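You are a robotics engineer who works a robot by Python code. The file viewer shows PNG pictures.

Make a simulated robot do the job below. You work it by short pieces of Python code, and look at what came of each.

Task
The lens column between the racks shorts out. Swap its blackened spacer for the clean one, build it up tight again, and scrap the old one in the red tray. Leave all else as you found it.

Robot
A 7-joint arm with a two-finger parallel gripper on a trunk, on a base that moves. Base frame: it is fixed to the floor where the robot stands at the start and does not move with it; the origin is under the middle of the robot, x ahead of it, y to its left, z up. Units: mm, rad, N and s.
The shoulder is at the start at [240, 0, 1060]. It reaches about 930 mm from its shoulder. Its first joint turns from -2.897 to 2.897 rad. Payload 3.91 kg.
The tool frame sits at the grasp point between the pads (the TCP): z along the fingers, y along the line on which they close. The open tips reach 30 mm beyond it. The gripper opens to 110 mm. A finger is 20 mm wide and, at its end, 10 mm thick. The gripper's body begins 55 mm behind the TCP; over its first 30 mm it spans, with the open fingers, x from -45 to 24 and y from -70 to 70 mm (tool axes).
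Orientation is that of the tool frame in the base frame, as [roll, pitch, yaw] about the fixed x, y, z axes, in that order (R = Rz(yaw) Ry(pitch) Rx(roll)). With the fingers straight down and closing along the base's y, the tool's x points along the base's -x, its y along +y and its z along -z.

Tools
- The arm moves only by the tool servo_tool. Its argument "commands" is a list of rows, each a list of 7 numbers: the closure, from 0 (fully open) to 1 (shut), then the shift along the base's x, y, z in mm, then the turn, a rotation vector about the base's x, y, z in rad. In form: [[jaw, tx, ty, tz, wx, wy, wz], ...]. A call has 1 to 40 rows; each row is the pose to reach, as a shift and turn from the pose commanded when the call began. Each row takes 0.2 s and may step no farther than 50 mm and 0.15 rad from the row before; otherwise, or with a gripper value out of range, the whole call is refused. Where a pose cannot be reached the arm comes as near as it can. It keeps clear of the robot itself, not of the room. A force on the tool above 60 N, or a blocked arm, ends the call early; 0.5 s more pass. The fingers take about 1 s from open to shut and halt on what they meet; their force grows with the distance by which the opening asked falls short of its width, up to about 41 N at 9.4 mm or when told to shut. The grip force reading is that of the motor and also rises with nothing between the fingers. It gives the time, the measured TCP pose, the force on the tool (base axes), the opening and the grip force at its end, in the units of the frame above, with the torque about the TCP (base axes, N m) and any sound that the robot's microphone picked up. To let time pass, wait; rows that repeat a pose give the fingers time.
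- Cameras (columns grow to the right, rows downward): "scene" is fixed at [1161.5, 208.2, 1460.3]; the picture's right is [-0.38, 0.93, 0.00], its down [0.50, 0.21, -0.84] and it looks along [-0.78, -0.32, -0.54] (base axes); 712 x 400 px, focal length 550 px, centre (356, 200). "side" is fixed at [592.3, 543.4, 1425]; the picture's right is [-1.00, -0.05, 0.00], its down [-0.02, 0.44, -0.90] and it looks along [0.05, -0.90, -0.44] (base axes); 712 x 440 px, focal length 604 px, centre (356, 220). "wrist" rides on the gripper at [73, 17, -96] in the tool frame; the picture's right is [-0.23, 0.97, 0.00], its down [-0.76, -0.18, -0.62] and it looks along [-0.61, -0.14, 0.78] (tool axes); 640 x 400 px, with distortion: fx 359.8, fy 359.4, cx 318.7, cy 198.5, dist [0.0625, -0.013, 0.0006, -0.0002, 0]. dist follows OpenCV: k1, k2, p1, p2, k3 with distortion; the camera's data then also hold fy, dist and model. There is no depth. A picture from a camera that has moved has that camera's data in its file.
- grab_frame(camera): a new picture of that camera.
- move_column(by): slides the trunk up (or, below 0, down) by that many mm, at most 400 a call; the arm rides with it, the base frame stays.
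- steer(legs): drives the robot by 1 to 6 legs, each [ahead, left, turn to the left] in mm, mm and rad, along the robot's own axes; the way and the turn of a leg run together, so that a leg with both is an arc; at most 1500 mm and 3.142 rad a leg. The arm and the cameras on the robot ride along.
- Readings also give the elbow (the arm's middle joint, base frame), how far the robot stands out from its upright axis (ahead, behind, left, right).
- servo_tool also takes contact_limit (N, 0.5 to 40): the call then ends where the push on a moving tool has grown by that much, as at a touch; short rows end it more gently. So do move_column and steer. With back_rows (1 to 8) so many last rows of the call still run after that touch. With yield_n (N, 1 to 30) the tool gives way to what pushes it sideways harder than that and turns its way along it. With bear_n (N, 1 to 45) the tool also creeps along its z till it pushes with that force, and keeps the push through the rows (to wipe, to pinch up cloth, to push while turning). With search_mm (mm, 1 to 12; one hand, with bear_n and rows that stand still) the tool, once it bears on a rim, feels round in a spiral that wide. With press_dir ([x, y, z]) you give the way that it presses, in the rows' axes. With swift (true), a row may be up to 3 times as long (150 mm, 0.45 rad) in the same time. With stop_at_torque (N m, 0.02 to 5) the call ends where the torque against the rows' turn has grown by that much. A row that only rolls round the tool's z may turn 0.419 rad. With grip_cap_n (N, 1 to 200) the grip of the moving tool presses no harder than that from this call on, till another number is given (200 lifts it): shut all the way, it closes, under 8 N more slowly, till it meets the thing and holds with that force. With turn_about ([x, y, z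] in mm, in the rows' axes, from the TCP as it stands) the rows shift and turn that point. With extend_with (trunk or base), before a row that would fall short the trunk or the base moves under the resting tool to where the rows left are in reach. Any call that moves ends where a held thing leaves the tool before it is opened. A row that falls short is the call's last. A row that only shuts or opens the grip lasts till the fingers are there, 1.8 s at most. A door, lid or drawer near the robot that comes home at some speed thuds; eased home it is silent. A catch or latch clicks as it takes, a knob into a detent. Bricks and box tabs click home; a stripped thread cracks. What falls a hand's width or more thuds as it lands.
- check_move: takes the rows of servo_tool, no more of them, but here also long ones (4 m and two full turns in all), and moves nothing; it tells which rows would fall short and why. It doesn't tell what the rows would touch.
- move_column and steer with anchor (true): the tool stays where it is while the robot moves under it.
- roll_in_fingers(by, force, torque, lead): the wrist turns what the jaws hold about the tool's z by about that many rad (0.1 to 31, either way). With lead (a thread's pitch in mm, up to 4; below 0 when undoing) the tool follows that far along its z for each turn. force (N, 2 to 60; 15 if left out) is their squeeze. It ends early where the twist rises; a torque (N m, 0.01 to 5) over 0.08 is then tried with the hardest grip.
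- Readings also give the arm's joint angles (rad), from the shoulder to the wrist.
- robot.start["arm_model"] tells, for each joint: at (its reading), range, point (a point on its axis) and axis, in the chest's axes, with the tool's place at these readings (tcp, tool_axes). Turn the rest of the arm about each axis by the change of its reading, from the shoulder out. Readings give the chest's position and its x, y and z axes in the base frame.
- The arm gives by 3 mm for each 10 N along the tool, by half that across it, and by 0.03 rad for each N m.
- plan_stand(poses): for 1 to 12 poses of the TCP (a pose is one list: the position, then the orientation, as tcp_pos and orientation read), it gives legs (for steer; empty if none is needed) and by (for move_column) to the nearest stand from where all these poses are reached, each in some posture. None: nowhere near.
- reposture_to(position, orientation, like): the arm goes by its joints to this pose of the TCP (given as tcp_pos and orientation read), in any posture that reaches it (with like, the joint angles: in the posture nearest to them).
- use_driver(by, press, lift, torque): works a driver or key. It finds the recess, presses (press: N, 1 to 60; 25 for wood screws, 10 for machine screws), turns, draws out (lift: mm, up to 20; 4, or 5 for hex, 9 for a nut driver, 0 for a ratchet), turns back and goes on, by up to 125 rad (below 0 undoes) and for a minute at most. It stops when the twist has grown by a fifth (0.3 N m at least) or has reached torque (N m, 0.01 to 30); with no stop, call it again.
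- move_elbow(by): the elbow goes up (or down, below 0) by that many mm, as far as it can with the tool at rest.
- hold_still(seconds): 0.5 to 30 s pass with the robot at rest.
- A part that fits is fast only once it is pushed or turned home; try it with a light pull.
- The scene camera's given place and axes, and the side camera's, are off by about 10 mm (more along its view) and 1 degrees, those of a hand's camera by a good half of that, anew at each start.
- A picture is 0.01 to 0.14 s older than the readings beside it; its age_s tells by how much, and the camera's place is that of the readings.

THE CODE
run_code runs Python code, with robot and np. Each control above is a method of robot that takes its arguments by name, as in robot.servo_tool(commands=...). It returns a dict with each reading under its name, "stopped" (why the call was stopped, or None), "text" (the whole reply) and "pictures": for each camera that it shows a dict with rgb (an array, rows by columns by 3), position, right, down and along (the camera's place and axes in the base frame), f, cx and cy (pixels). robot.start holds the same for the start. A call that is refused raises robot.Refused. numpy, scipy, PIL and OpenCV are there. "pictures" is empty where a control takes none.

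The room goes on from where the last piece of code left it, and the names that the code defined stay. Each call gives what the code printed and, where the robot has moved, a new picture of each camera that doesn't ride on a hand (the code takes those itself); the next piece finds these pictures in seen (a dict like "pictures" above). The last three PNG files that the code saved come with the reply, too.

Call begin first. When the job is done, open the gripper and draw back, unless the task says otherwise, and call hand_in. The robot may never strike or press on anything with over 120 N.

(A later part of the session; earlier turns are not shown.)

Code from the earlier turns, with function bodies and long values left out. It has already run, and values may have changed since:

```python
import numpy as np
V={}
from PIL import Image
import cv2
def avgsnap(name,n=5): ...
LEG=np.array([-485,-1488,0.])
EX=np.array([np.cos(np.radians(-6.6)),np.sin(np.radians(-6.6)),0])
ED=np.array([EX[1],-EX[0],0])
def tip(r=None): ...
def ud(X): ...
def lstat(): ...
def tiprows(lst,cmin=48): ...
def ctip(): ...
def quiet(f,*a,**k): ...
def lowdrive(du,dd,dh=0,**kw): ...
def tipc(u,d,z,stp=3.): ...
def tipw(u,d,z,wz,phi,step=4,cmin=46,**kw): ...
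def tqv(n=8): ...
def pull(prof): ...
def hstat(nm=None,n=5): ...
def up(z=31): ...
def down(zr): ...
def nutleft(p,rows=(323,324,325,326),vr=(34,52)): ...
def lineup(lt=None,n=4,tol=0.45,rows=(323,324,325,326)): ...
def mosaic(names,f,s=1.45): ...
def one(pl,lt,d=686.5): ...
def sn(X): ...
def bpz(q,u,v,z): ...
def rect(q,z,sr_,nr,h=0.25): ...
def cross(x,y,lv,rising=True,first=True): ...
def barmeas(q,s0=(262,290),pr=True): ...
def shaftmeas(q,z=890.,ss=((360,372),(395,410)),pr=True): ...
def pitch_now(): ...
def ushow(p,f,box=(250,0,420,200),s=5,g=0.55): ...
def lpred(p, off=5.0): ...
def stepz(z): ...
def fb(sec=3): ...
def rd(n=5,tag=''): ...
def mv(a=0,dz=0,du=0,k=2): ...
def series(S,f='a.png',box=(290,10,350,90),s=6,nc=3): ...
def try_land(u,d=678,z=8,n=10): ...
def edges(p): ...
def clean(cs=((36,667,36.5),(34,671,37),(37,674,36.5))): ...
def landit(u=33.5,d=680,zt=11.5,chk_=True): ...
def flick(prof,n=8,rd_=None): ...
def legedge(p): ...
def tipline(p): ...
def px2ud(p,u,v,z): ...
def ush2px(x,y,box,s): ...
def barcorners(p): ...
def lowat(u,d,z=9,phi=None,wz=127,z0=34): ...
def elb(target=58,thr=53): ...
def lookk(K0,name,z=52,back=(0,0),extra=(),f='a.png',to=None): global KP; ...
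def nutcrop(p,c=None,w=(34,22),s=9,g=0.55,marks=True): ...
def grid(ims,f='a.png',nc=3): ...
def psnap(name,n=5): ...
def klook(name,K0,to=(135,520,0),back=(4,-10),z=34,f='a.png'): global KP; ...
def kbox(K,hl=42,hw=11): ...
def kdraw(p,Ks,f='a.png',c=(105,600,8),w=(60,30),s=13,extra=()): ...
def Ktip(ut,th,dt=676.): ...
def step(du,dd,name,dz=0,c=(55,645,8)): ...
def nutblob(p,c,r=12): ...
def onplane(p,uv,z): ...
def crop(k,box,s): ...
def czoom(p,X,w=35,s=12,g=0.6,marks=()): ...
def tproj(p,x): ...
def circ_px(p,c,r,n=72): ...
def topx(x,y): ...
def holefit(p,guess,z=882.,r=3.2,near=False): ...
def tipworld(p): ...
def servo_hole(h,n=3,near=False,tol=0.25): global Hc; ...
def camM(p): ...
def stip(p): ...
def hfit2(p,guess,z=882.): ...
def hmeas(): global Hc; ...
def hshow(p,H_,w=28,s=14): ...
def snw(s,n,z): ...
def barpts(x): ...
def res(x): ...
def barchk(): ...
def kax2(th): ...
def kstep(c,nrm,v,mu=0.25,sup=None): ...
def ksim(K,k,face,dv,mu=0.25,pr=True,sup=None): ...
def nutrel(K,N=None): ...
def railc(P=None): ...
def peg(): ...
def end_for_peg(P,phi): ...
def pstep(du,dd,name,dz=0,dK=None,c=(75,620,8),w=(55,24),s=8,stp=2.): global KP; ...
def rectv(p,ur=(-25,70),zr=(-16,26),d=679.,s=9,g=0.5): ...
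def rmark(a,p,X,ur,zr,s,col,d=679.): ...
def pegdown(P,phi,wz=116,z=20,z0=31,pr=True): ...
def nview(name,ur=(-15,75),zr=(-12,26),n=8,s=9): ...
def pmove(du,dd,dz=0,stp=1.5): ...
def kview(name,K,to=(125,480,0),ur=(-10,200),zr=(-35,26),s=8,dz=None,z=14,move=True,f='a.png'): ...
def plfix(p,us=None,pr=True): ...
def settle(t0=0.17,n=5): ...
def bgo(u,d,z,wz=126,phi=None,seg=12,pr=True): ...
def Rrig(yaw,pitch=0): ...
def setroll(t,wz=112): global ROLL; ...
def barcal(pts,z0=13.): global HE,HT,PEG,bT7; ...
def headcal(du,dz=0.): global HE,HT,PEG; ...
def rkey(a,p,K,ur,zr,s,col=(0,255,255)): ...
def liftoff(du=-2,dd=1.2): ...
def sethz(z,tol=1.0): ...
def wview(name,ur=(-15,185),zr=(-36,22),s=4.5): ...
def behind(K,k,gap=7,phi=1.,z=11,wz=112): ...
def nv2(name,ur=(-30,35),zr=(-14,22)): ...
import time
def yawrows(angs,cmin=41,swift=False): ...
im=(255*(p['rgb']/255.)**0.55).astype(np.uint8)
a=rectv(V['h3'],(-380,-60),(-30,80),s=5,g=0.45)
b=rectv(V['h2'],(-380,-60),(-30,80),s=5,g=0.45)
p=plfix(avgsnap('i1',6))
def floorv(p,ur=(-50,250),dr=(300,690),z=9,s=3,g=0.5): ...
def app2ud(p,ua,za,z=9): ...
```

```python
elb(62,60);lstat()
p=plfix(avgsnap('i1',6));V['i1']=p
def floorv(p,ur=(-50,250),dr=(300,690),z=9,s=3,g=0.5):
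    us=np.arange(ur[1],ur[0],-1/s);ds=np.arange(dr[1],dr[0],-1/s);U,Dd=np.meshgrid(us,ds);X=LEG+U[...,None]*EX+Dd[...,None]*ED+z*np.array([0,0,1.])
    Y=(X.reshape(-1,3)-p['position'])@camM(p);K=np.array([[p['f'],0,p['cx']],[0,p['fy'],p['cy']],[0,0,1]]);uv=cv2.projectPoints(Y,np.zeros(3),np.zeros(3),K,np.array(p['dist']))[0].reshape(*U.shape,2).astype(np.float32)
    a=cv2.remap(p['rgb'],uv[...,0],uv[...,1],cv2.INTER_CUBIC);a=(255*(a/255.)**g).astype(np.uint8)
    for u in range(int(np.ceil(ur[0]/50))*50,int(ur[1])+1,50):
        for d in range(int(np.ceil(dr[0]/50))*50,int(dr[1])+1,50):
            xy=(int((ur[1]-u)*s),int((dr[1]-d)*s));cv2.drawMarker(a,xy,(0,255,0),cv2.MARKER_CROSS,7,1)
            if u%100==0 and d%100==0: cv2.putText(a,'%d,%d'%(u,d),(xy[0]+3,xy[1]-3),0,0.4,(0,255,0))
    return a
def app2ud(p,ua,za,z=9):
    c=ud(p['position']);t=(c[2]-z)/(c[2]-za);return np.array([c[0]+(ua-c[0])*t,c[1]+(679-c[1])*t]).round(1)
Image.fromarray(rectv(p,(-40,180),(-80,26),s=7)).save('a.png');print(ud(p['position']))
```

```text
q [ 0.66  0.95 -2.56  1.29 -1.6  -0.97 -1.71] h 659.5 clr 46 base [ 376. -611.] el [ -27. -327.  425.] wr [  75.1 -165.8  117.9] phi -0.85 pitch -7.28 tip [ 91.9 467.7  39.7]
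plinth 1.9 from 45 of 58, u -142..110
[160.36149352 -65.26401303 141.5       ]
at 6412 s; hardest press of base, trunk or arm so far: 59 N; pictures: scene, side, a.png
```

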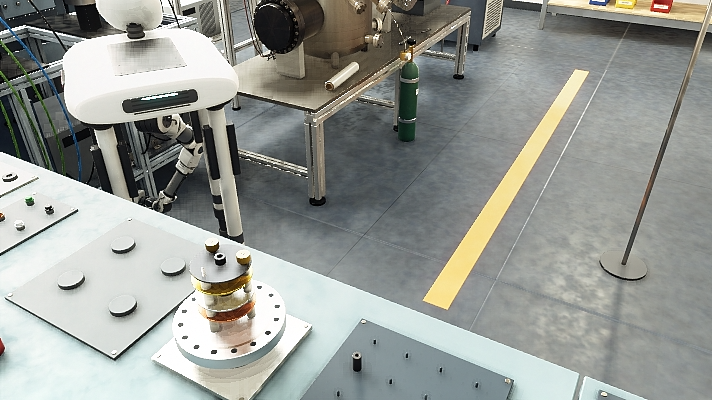

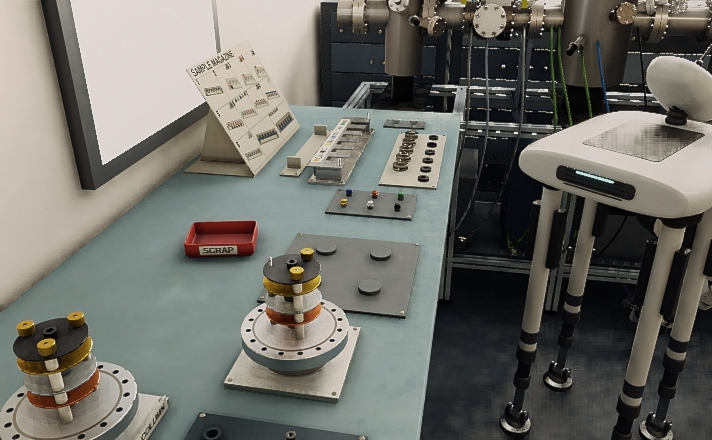

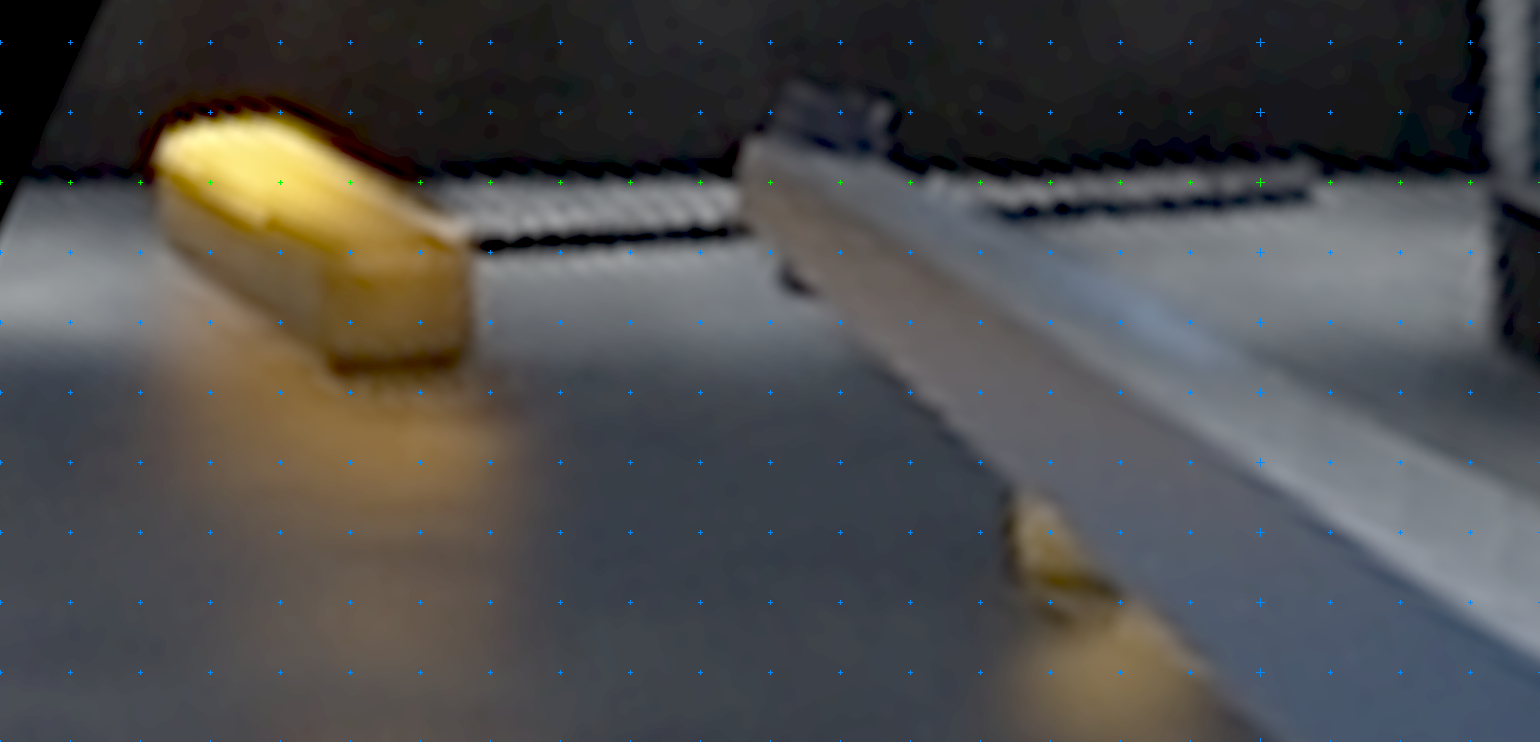

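```python
quiet(tipw,100,485,42,122,0,step=6,cmin=42);elb();bgo(105,545,42,120,0,seg=15);elb(58,55)
lowdrive(0,-110,contact_limit=15);elb();lstat()
p=plfix(avgsnap('i2',6));V['i2']=p
Image.fromarray(rectv(p,(-40,180),(-80,26),s=7)).save('a.png');print(ud(p['position']))
```

```text
min clr 44
q [ 0.42  0.94 -2.46  1.1  -1.51 -0.95 -1.61] h 656.6 clr 51 base [ 376. -611.] el [   3. -265.  423.] wr [ 78.9 -89.2 118. ] phi 0.05 pitch -6.94 tip [105.6 544.4  43.6]
after drive clr 58
q [ 0.39  0.97 -2.5   1.12 -1.45 -0.98 -1.63] h 654.8 clr 57 base [ 376. -723.] el [   0. -367.  429.] wr [  80.4 -201.6  119.6] phi 0.07 pitch -7.05 tip [107.3 431.9  43.9]
q [ 0.39  0.97 -2.5   1.12 -1.45 -0.98 -1.63] h 654.8 clr 57 base [ 376. -723.] el [   0. -367.  429.] wr [  80.4 -201.6  119.6] phi 0.07 pitch -7.05 tip [107.3 431.9  43.9]
plinth 0.8 from 48 of 63, u -139..191
[ 166.98666312 -101.96874198  141.        ]
at 6426 s; hardest press of base, trunk or arm so far: 59 N; pictures: scene, side, a.png
```

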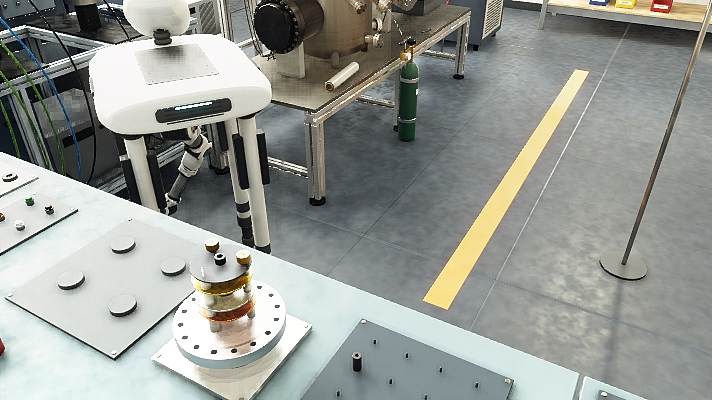

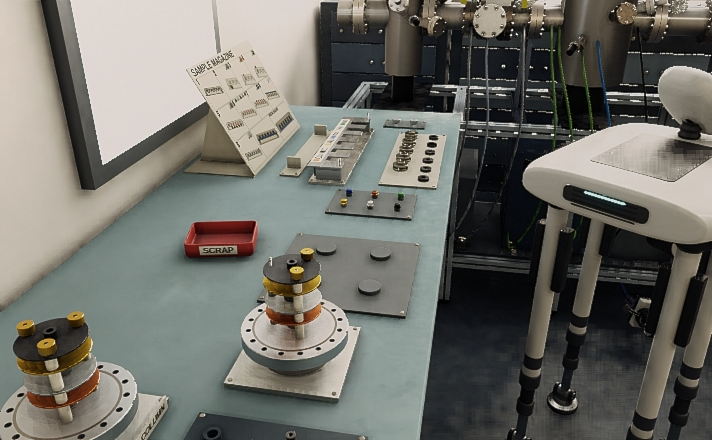

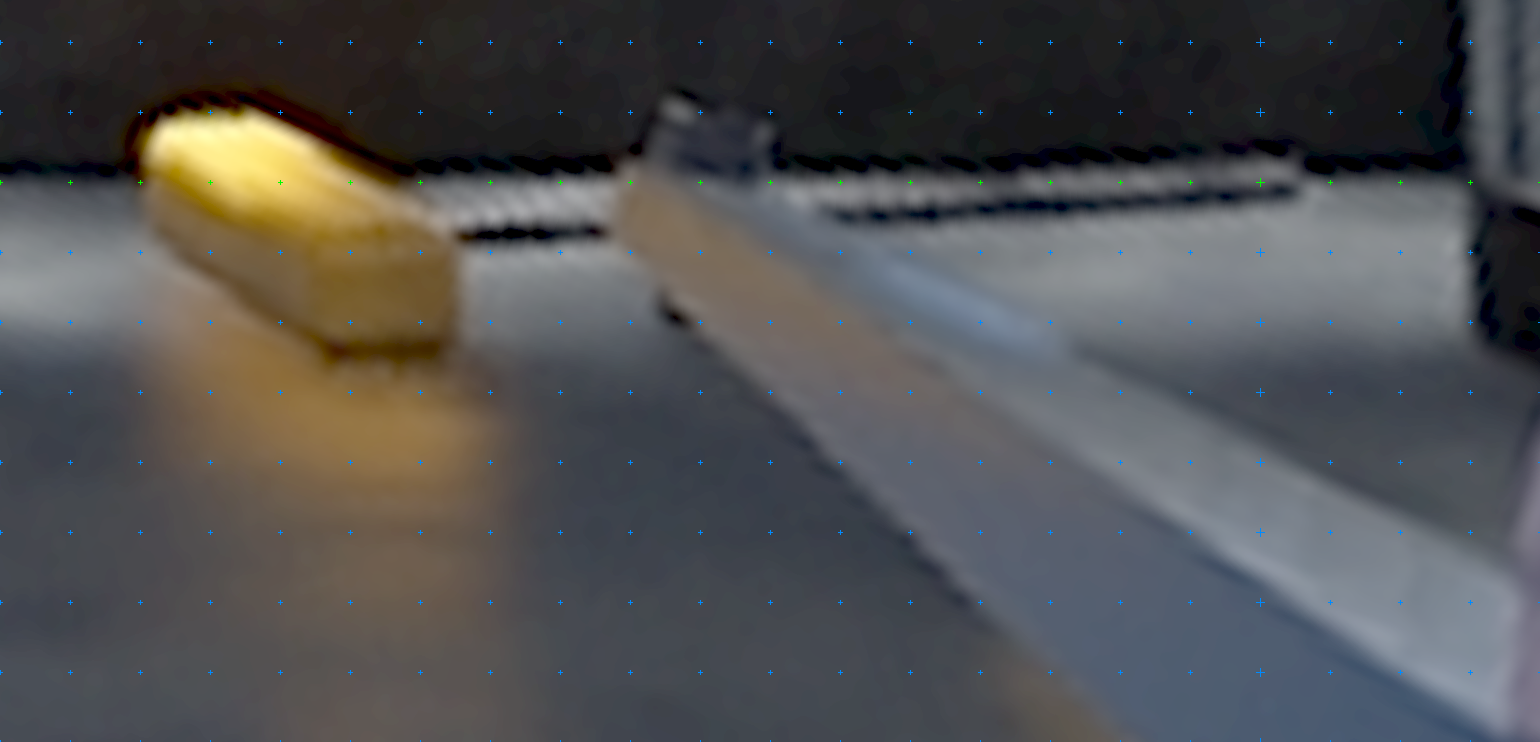

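```python
bgo(62,488,40,120,-3.5,seg=15)
p=plfix(avgsnap('i3',6));V['i3']=p
Image.fromarray(rectv(p,(-30,130),(-80,26),s=8)).save('a.png');print(ud(p['position']),peg())
```

```text
min clr 46
q [ 0.27  0.95 -2.39  0.93 -1.42 -0.91 -1.54] h 652.7 clr 54 base [ 376. -723.] el [  27. -341.  421.] wr [  74.1 -146.5  120.2] phi -3.42 pitch -7.29 tip [ 62.5 487.1  41.9]
plinth -0.4 from 52 of 60, u -199..110
[151.7602297 -43.0280453 143.1      ] [ 63.6180943  475.22353955  43.58413334]
at 6434 s; hardest press of base, trunk or arm so far: 59 N; pictures: scene, side, a.png
```

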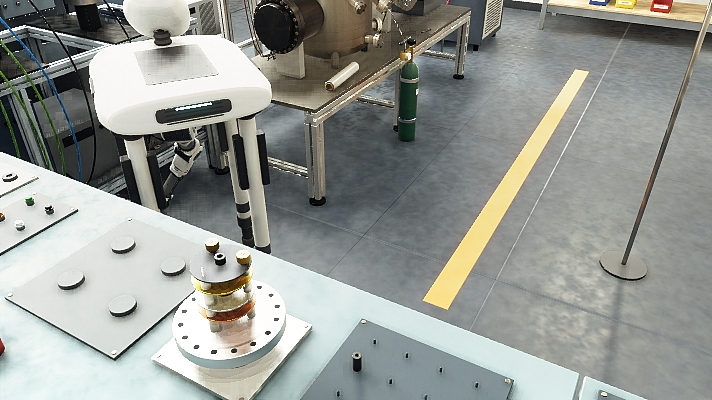

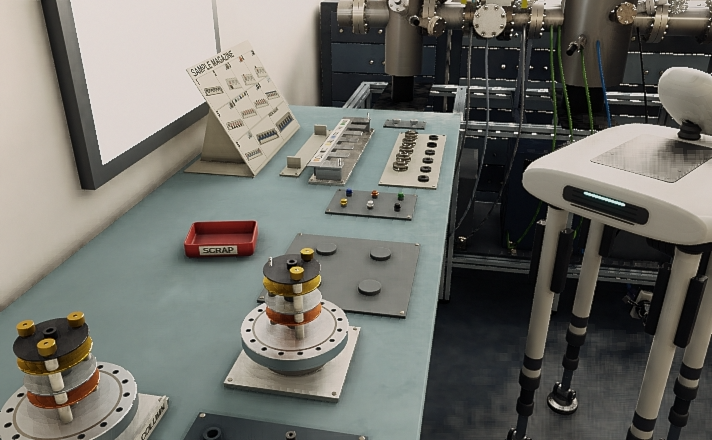

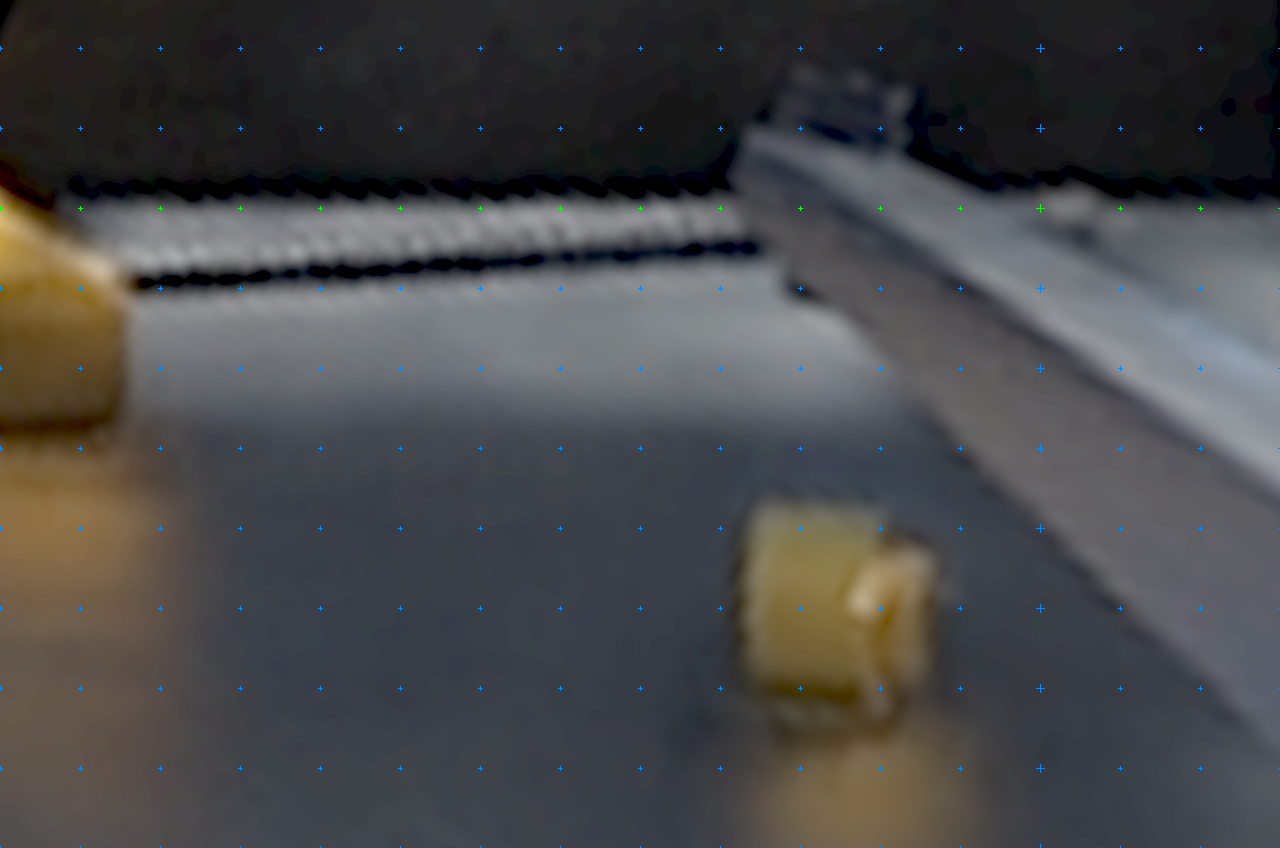

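```python
NU=[66.3,456,9]
pegdown(np.array([59.,473.]),-3.5,wz=118,z=22,z0=36);sethz(20.8,0.8);elb()
p=plfix(avgsnap('i4',6));V['i4']=p
a=rectv(p,(-30,130),(-80,10),s=8);Image.fromarray(rkey(a,p,np.array([141,596,-77.]),(-30,130),(-80,10),8)).save('a.png');print(ud(p['position']),peg());lstat()
```

```text
peg [ 56.9 474.9  22.5] wanted [ 59. 473.] end z 20.5 [ 0.281 -0.005  0.822] clr 47 rail 156
end z 20.6 [ 0.3   -0.01   0.292] peg [ 56.7 474.9  22.6]
plinth 1.8 from 64 of 71, u -211..113
[147.93615693 -41.2769121  137.8       ] [ 59.13543816 476.64889387  24.20555434]
q [ 0.24  0.95 -2.41  0.89 -1.4  -0.9  -1.51] h 653.5 clr 54 base [ 376. -723.] el [  33. -337.  421.] wr [  68.9 -142.9  117.2] phi -3.37 pitch -8.80 tip [ 58.  488.4  22.2]
at 6441 s; hardest press of base, trunk or arm so far: 59 N; pictures: scene, side, a.png
```

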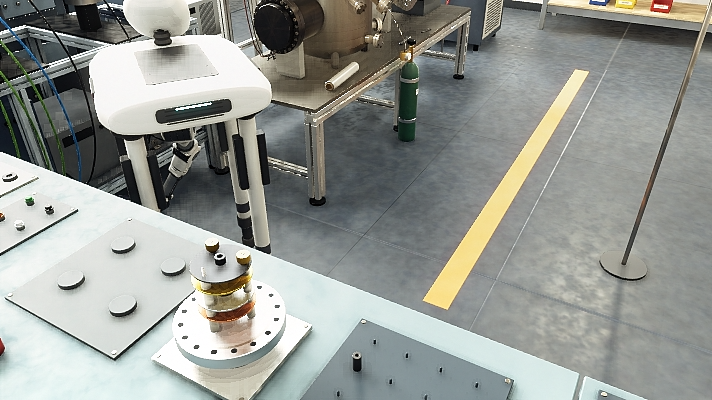

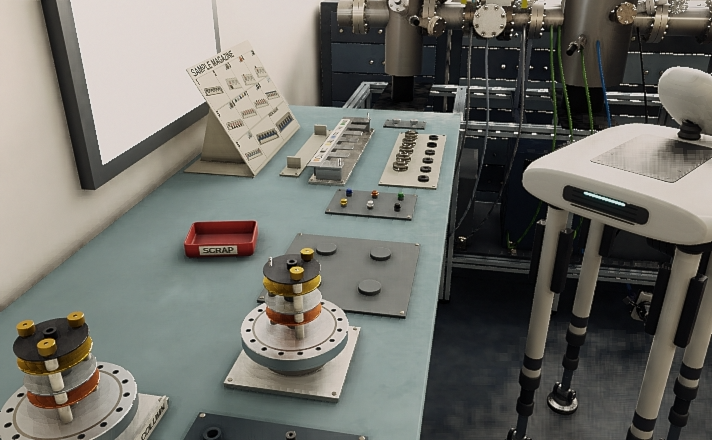

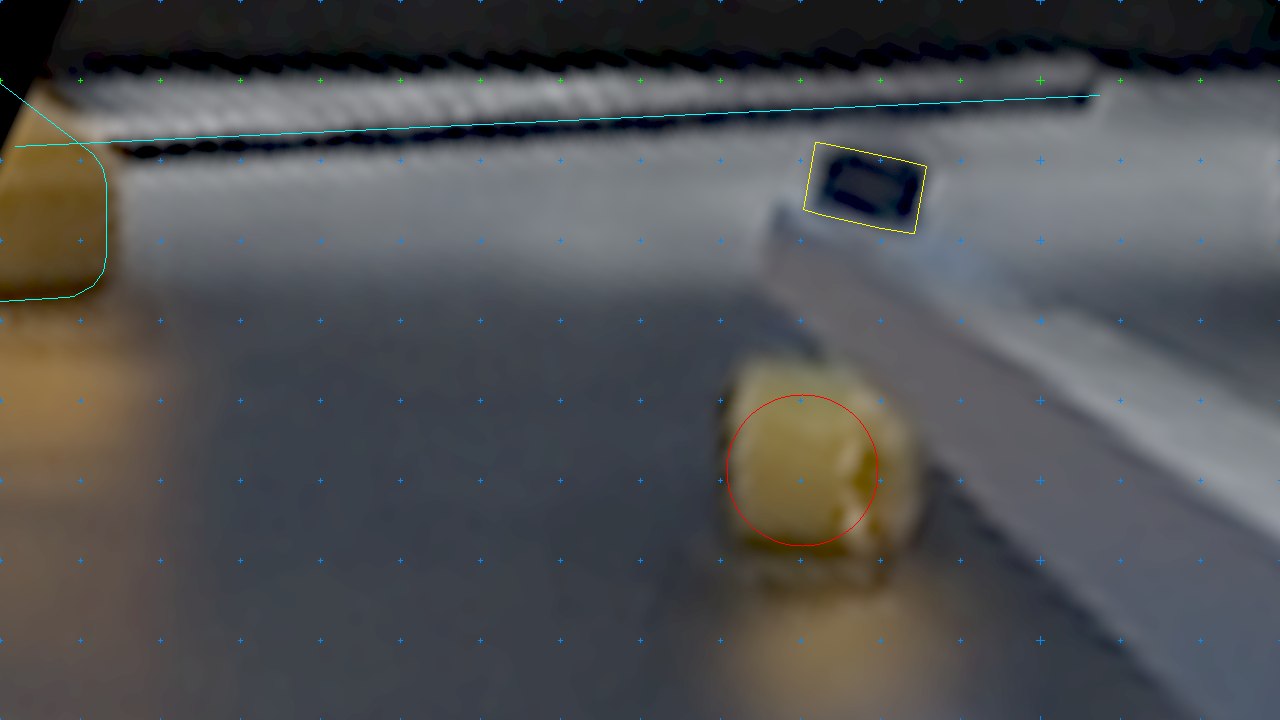

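```python
quiet(tiprows,[(-0.7,0,-0.5),(-1.2,0,-1.0),(-1.2,0,-1.0)],cmin=41);print(ud(tip()))
r=tiprows([(10.5,-39,0)]*4,cmin=41);print(tqv(2));elb()
quiet(tipc,*ctip()[:2],40);elb();robot.hold_still(seconds=2)
p=plfix(avgsnap('i5',4));V['i5']=p
im=(255*(p['rgb']/255.)**0.55).astype(np.uint8)
Image.fromarray(cv2.resize(im,None,fx=2,fy=2,interpolation=cv2.INTER_CUBIC)).save('b.png');Image.fromarray(floorv(p,(-20,260),(120,520),s=2.2)).save('a.png')
```

```text
[ 56.63838809 487.26436057  21.61502542]
q [ 0.42  0.92 -2.39  1.06 -1.49 -0.87 -1.63] h 653.3 clr 47 base [ 376. -723.] el [   8. -377.  414.] wr [  78.2 -182.7  117.8] phi -3.50 pitch -8.78 tip [ 65.9 448.6  23. ]
[]
[ 0.254 -0.035  0.735]
plinth 1.1 from 60 of 65, u -214..110
at 6449 s; hardest press of base, trunk or arm so far: 59 N; pictures: scene, side, b.png, a.png
```

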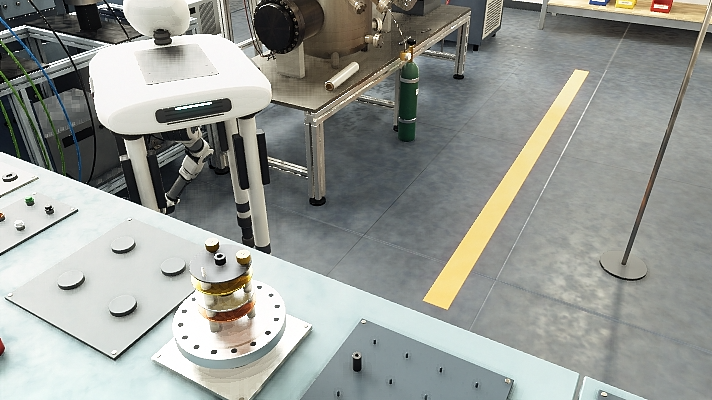

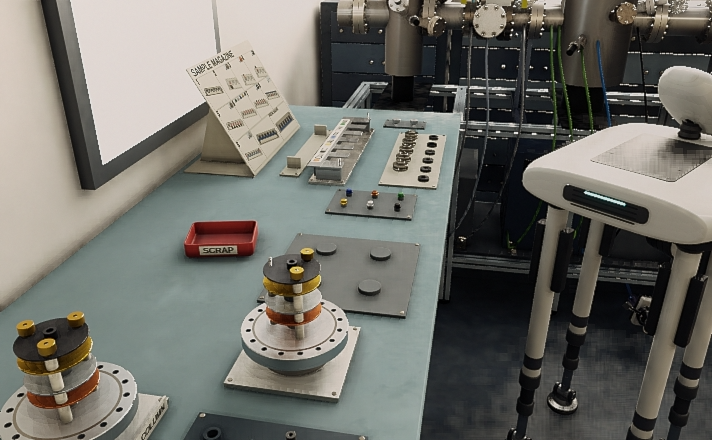

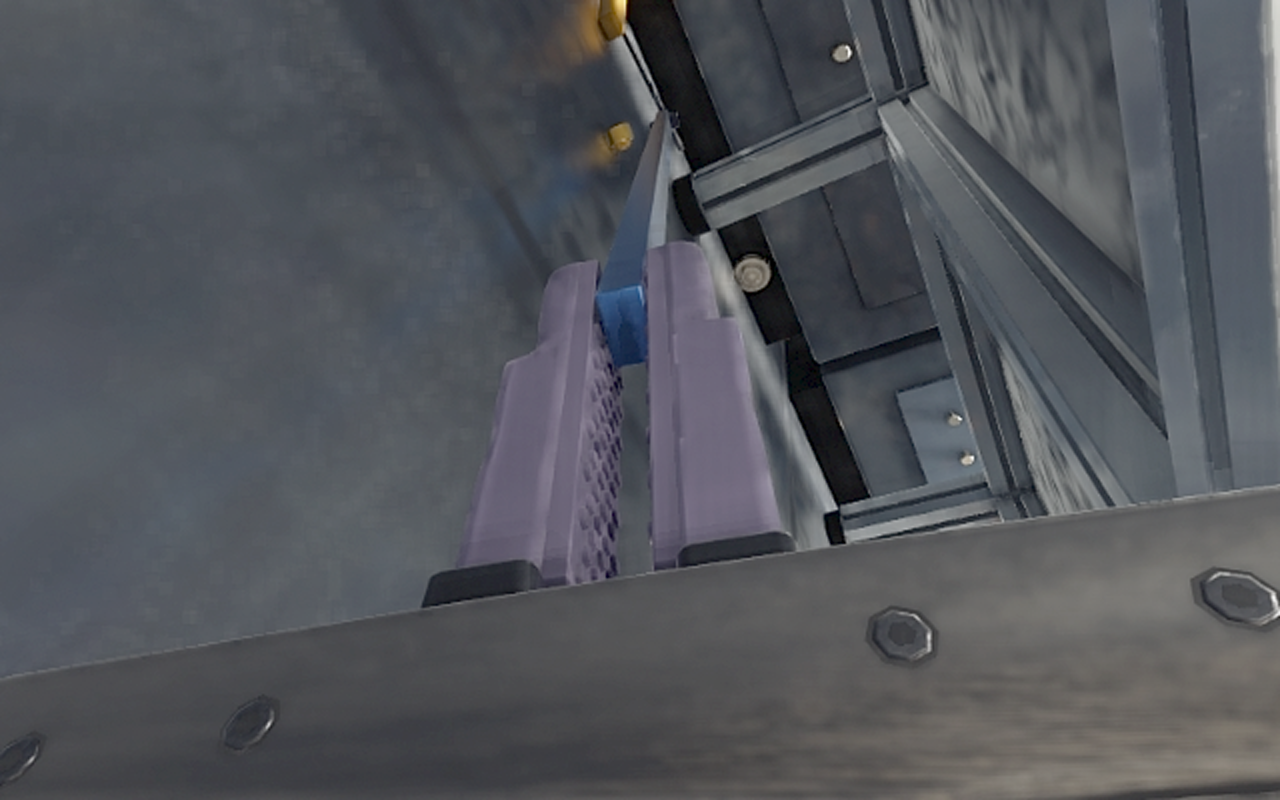

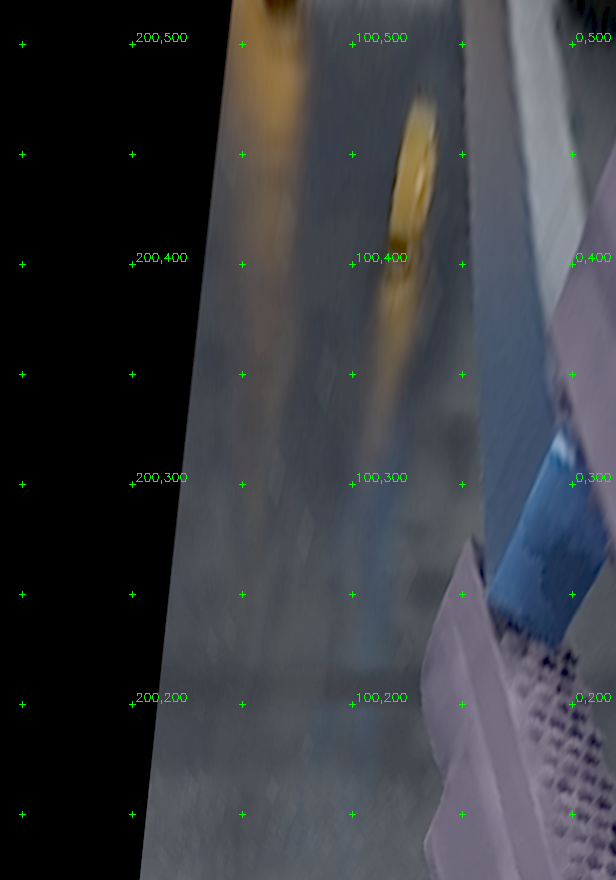

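```python
bgo(68,470,38,118,-3,seg=15)
p=plfix(avgsnap('i6',6));V['i6']=p;NU=[74,437,9]
a=rectv(p,(-30,130),(-90,10),s=8);Image.fromarray(rkey(a,p,np.array([141,596,-77.]),(-30,130),(-90,10),8)).save('a.png');print(ud(p['position']),peg())
```

```text
min clr 47
q [ 0.31  0.95 -2.44  0.98 -1.41 -0.94 -1.57] h 652.7 clr 54 base [ 376. -723.] el [  19. -349.  422.] wr [  73.6 -164.2  115.9] phi -3.03 pitch -7.55 tip [ 66.4 469.1  34.6]
plinth 0.4 from 56 of 69, u -202..113
[154.57776881 -62.17880177 139.9       ] [ 67.45963723 457.25976803  36.35339446]
at 6453 s; hardest press of base, trunk or arm so far: 59 N; pictures: scene, side, a.png
```

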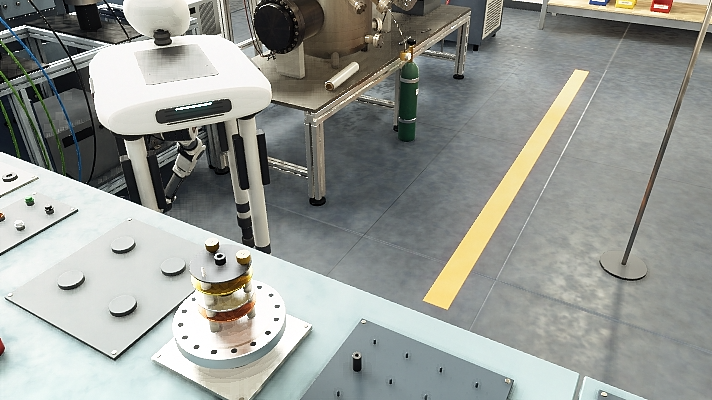

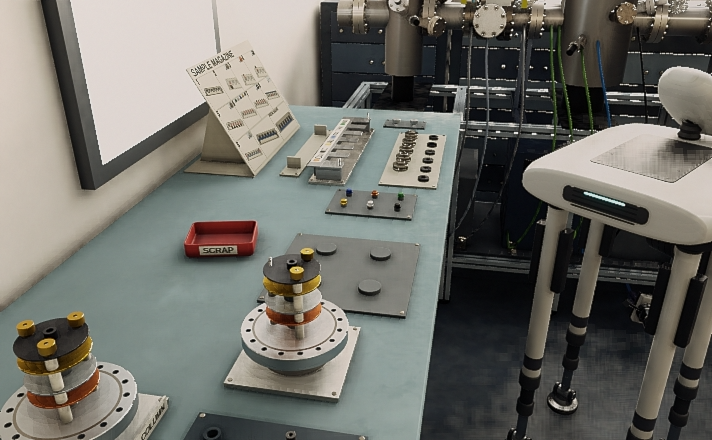

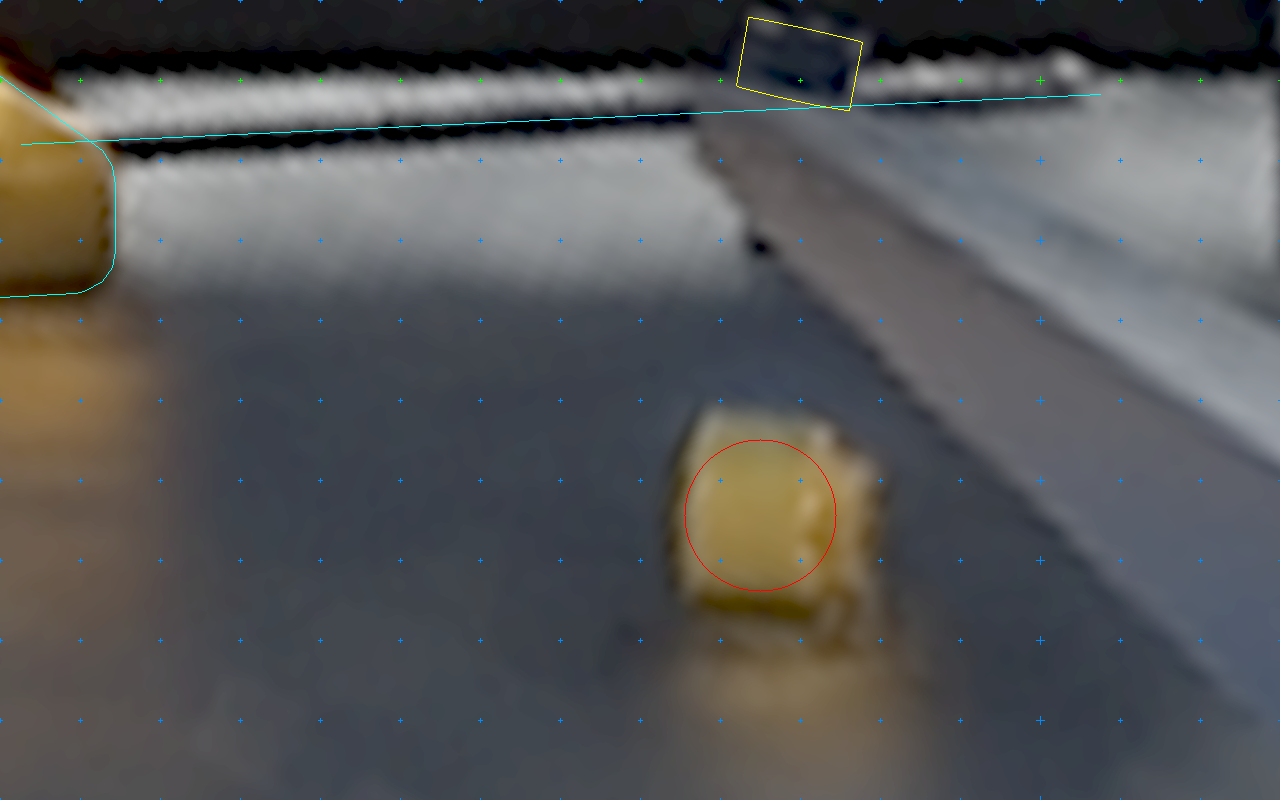

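```python
pegdown(np.array([70.,453.]),-3,wz=118,z=23,z0=34);elb()
for i in range(6):
    quiet(tiprows,[(0,0,-0.7),(0,0,-1.4),(0,0,-1.4)],cmin=41);t=tqv(3);print(ud(tip()).round(1),ctip().round(1),t)
    if t[0]<0.13: break
p=plfix(avgsnap('i7',6));V['i7']=p
a=rectv(p,(-30,130),(-90,10),s=6);Image.fromarray(rkey(a,p,np.array([141,596,-77.]),(-30,130),(-90,10),6)).save('a.png');lstat()
```

```text
peg [ 70.  456.5  26.6] wanted [ 70. 453.] end z 24.7 [0.298 0.025 0.869] clr 45 rail 174
[ 69.7 468.   24.6] [ 69.  468.5  24. ] [ 0.317 -0.01   0.522]
[ 68.4 469.5  22.8] [ 69.  468.5  22.6] [ 0.289 -0.013 -0.015]
[ 68.4 469.   18.5] [ 69.  468.5  21.2] [0.291 0.01  0.518]
[ 68.4 469.   18.5] [ 69.  468.5  19.8] [ 0.289  0.007 -0.079]
[ 67.4 469.2  18.1] [ 69.  468.5  18.4] [0.296 0.013 0.558]
[ 67.4 469.2  18.1] [ 69.  468.5  17. ] [ 0.284 -0.003  0.584]
plinth 1.3 from 61 of 67, u -208..110
q [ 0.36  0.92 -2.36  0.99 -1.5  -0.86 -1.58] h 652.5 clr 48 base [ 376. -723.] el [  18. -361.  413.] wr [  73.8 -161.7  116.2] phi -2.96 pitch -9.08 tip [ 67.4 469.2  18.1]
at 6473 s; hardest press of base, trunk or arm so far: 59 N; pictures: scene, side, a.png
```

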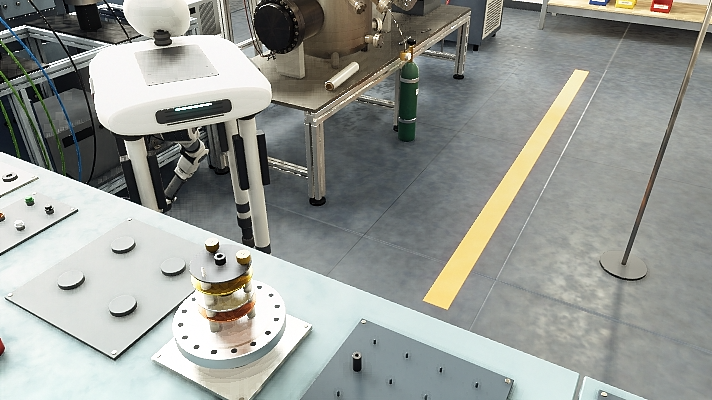

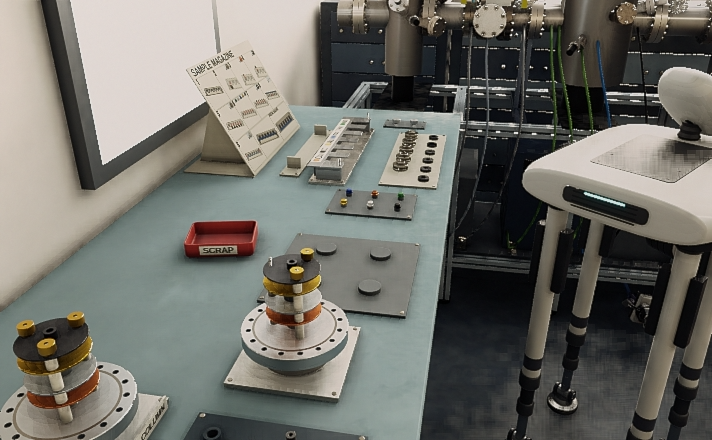

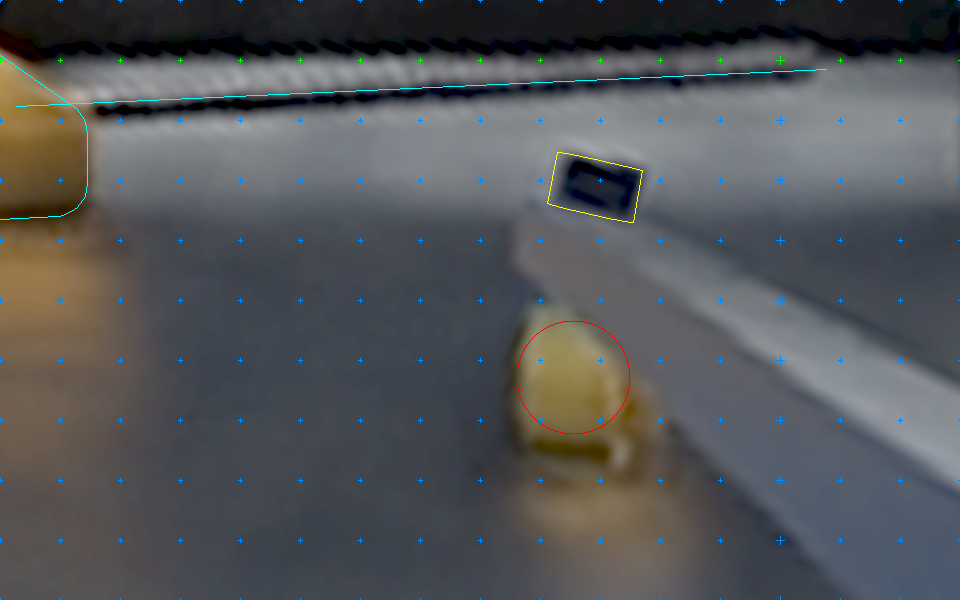

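```python
quiet(tiprows,[(1.2,0,0.5),(2.5,0,0.5),(2.5,0,0.5)],cmin=41);elb()
for i in range(6):
    quiet(tiprows,[(0,0,-0.7),(0,0,-1.4),(0,0,-1.4)],cmin=41);t=tqv(3);print(ud(tip()).round(1),ctip().round(1),t)
    if t[0]<0.13: break
p=plfix(avgsnap('i7',6));V['i7']=p
a=rectv(p,(-30,130),(-90,10),s=6);Image.fromarray(rkey(a,p,np.array([141,596,-77.]),(-30,130),(-90,10),6)).save('a.png');lstat()
```

```text
[ 69.1 469.3  17.2] [ 71.5 468.5  16.1] [ 0.304 -0.007 -0.15 ]
[ 71.7 470.3  14.7] [ 71.5 468.5  14.7] [ 0.071  0.    -0.226]
plinth 2.3 from 62 of 66, u -208..110
q [ 0.35  0.92 -2.36  0.99 -1.48 -0.85 -1.58] h 650.4 clr 47 base [ 376. -723.] el [  18. -360.  412.] wr [  77.9 -160.1  116. ] phi -2.94 pitch -9.37 tip [ 71.7 470.3  14.7]
at 6480 s; hardest press of base, trunk or arm so far: 59 N; pictures: scene, side, a.png
```

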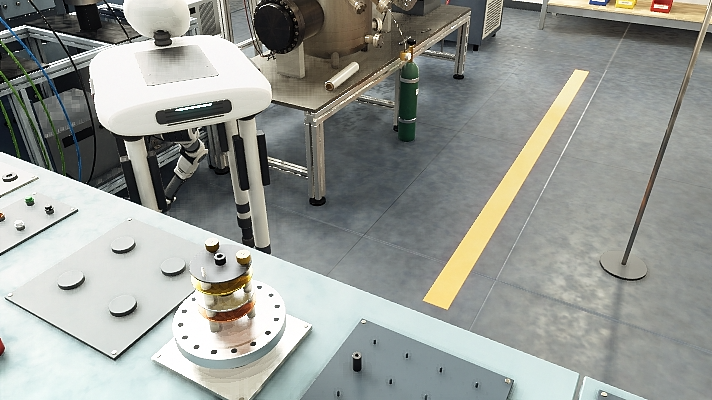

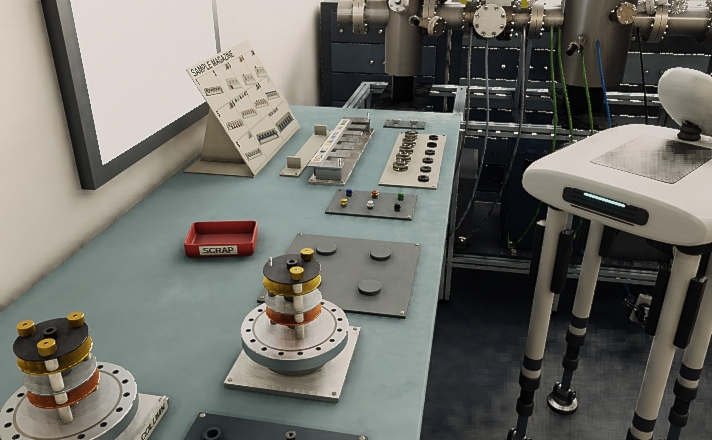

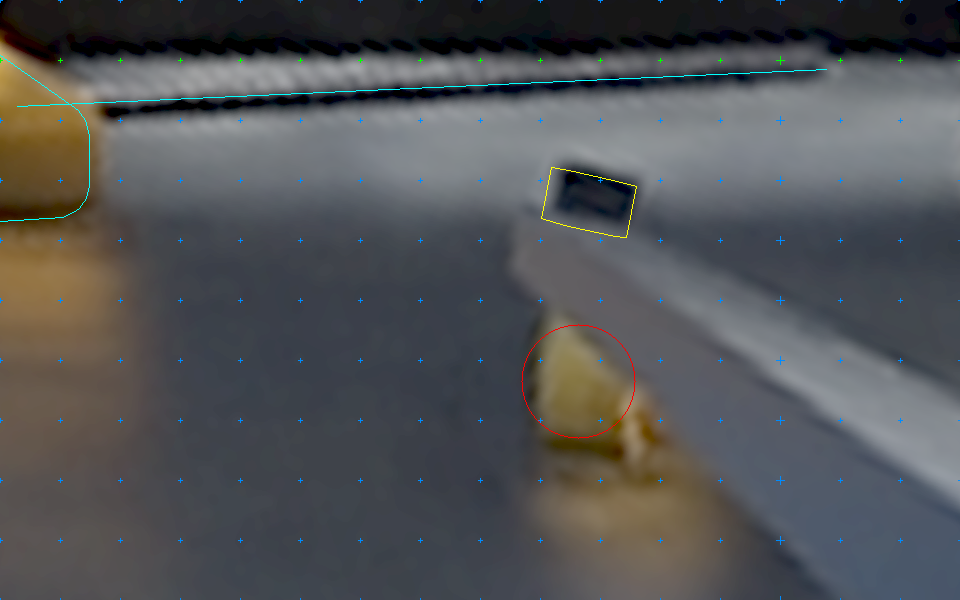

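```python
def pegview(name,s=5,du=45,dz=(-45,22)):
    p=avgsnap(name,3);V[name]=p;c=ud(p['position']);g=peg();t=(679-c[1])/(g[1]-c[1]);ua=c[0]+(g[0]-c[0])*t;za=c[2]+(g[2]-c[2])*t
    return rectv(p,(ua-du*t,ua+du*t),(za+dz[0]*t,za+dz[1]*t),s=s/t*1.3)
ims=[]
for i in range(4):
    pmove(3.5,-14.5,0,3);ims.append(pegview('j%d'%i))
grid(ims,nc=3,f='a.png');lstat()
```

```text
peg [ 78.3 443.7  18.4] [-0.054  0.075  0.261] clr 46 rail 185
peg [ 78.4 427.5  18. ] [-0.369  0.14   0.55 ] clr 45 rail 201
peg [ 82.2 413.3  19.7] [-0.418  0.155  0.353] clr 46 rail 214
peg [ 82.9 398.7  17.9] [-0.408  0.015  0.096] clr 46 rail 228
q [ 0.43  0.98 -2.53  1.2  -1.34 -0.99 -1.72] h 651.7 clr 55 base [ 376. -723.] el [  -6. -375.  427.] wr [  92.9 -220.1  117.1] phi -3.36 pitch -9.40 tip [ 82.1 410.2  15.5]
at 6493 s; hardest press of base, trunk or arm so far: 59 N; pictures: scene, side, a.png
```

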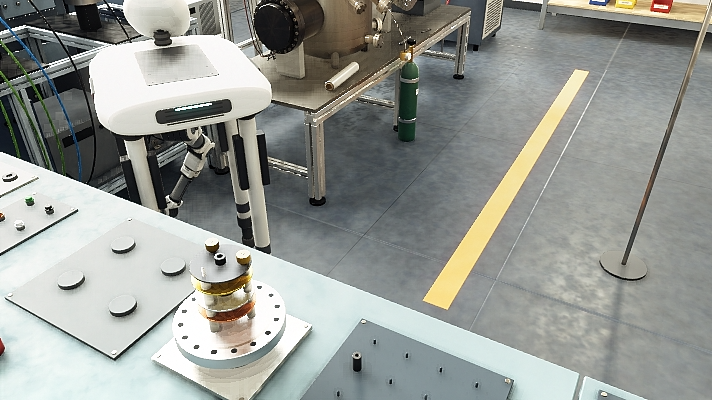

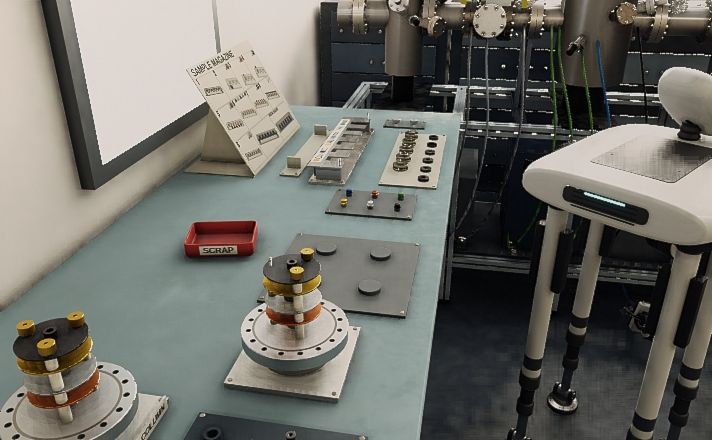

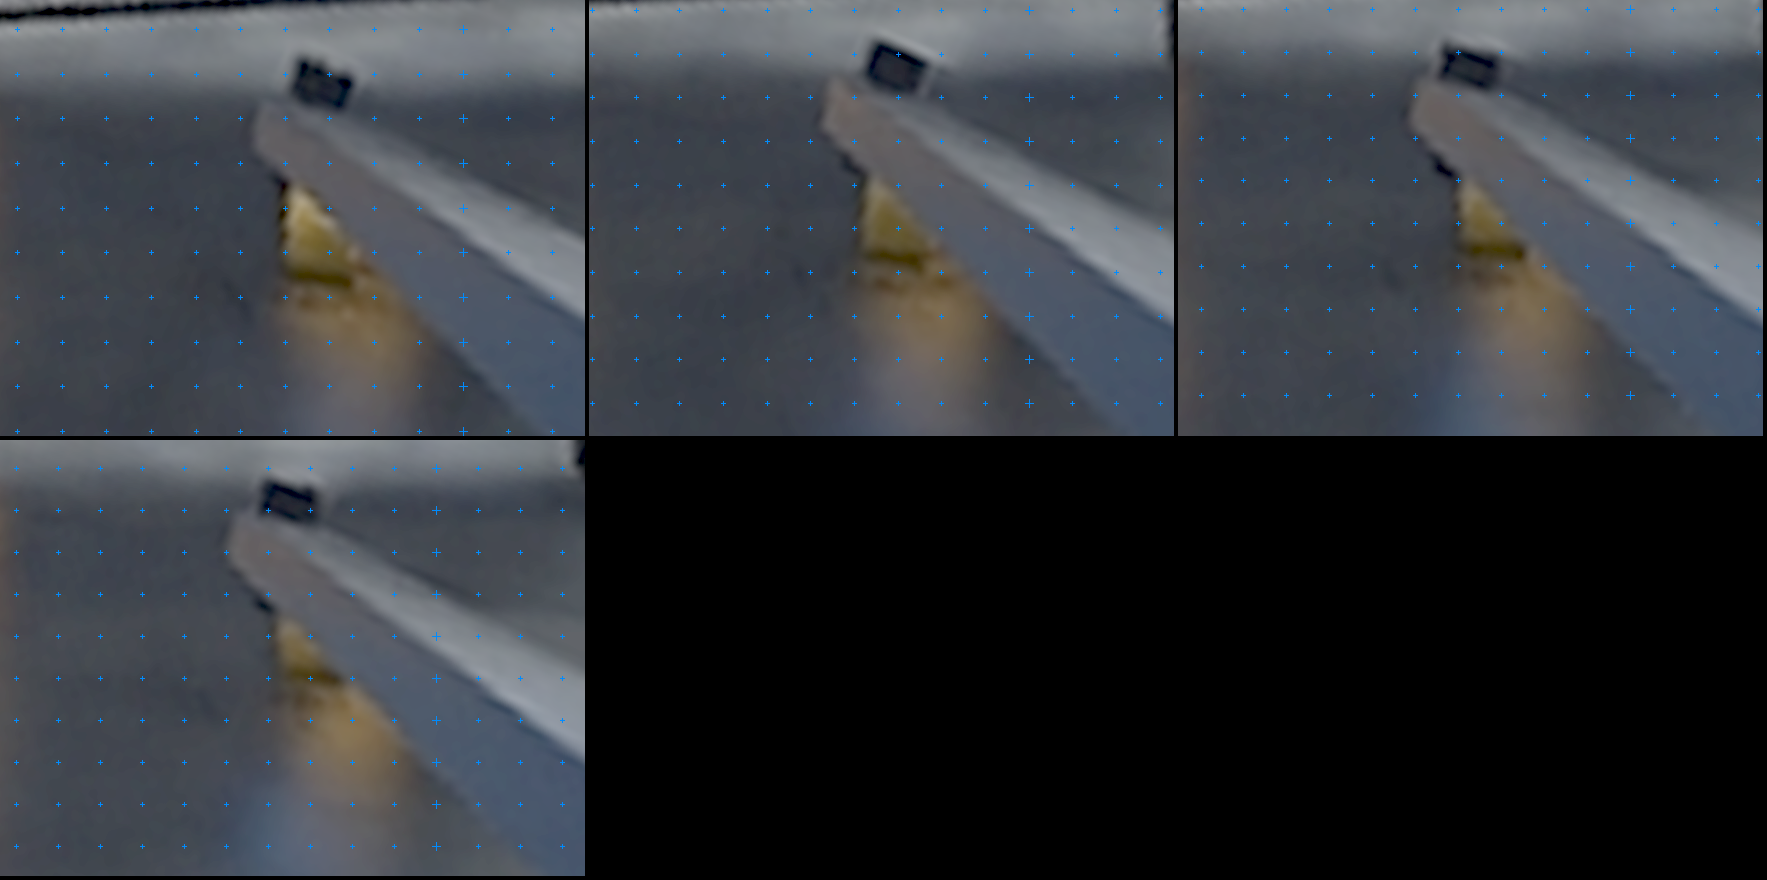

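```python
quiet(tiprows,[(0,1,2),(0,2,5),(0,3,9),(0,3,15),(0,3,21),(0,3,21)],cmin=41);elb();print(tqv(2))
p=plfix(avgsnap('j5',6));V['j5']=p;NU=[79,386,9]
a=rectv(p,(-30,130),(-110,10),s=6);Image.fromarray(rkey(a,p,np.array([141,596,-77.]),(-30,130),(-110,10),6)).save('a.png');lstat();print(ud(p['position']))
```

```text
[ 0.312  0.025 -0.427]
plinth 1.6 from 58 of 63, u -217..110
q [ 0.46  0.97 -2.51  1.22 -1.4  -0.98 -1.73] h 650.5 clr 51 base [ 376. -723.] el [  -9. -384.  423.] wr [  93.5 -219.8  118.1] phi -3.07 pitch -8.04 tip [ 85.9 412.8  31.5]
[ 172.82783875 -116.73798933  140.8       ]
at 6497 s; hardest press of base, trunk or arm so far: 59 N; pictures: scene, side, a.png
```

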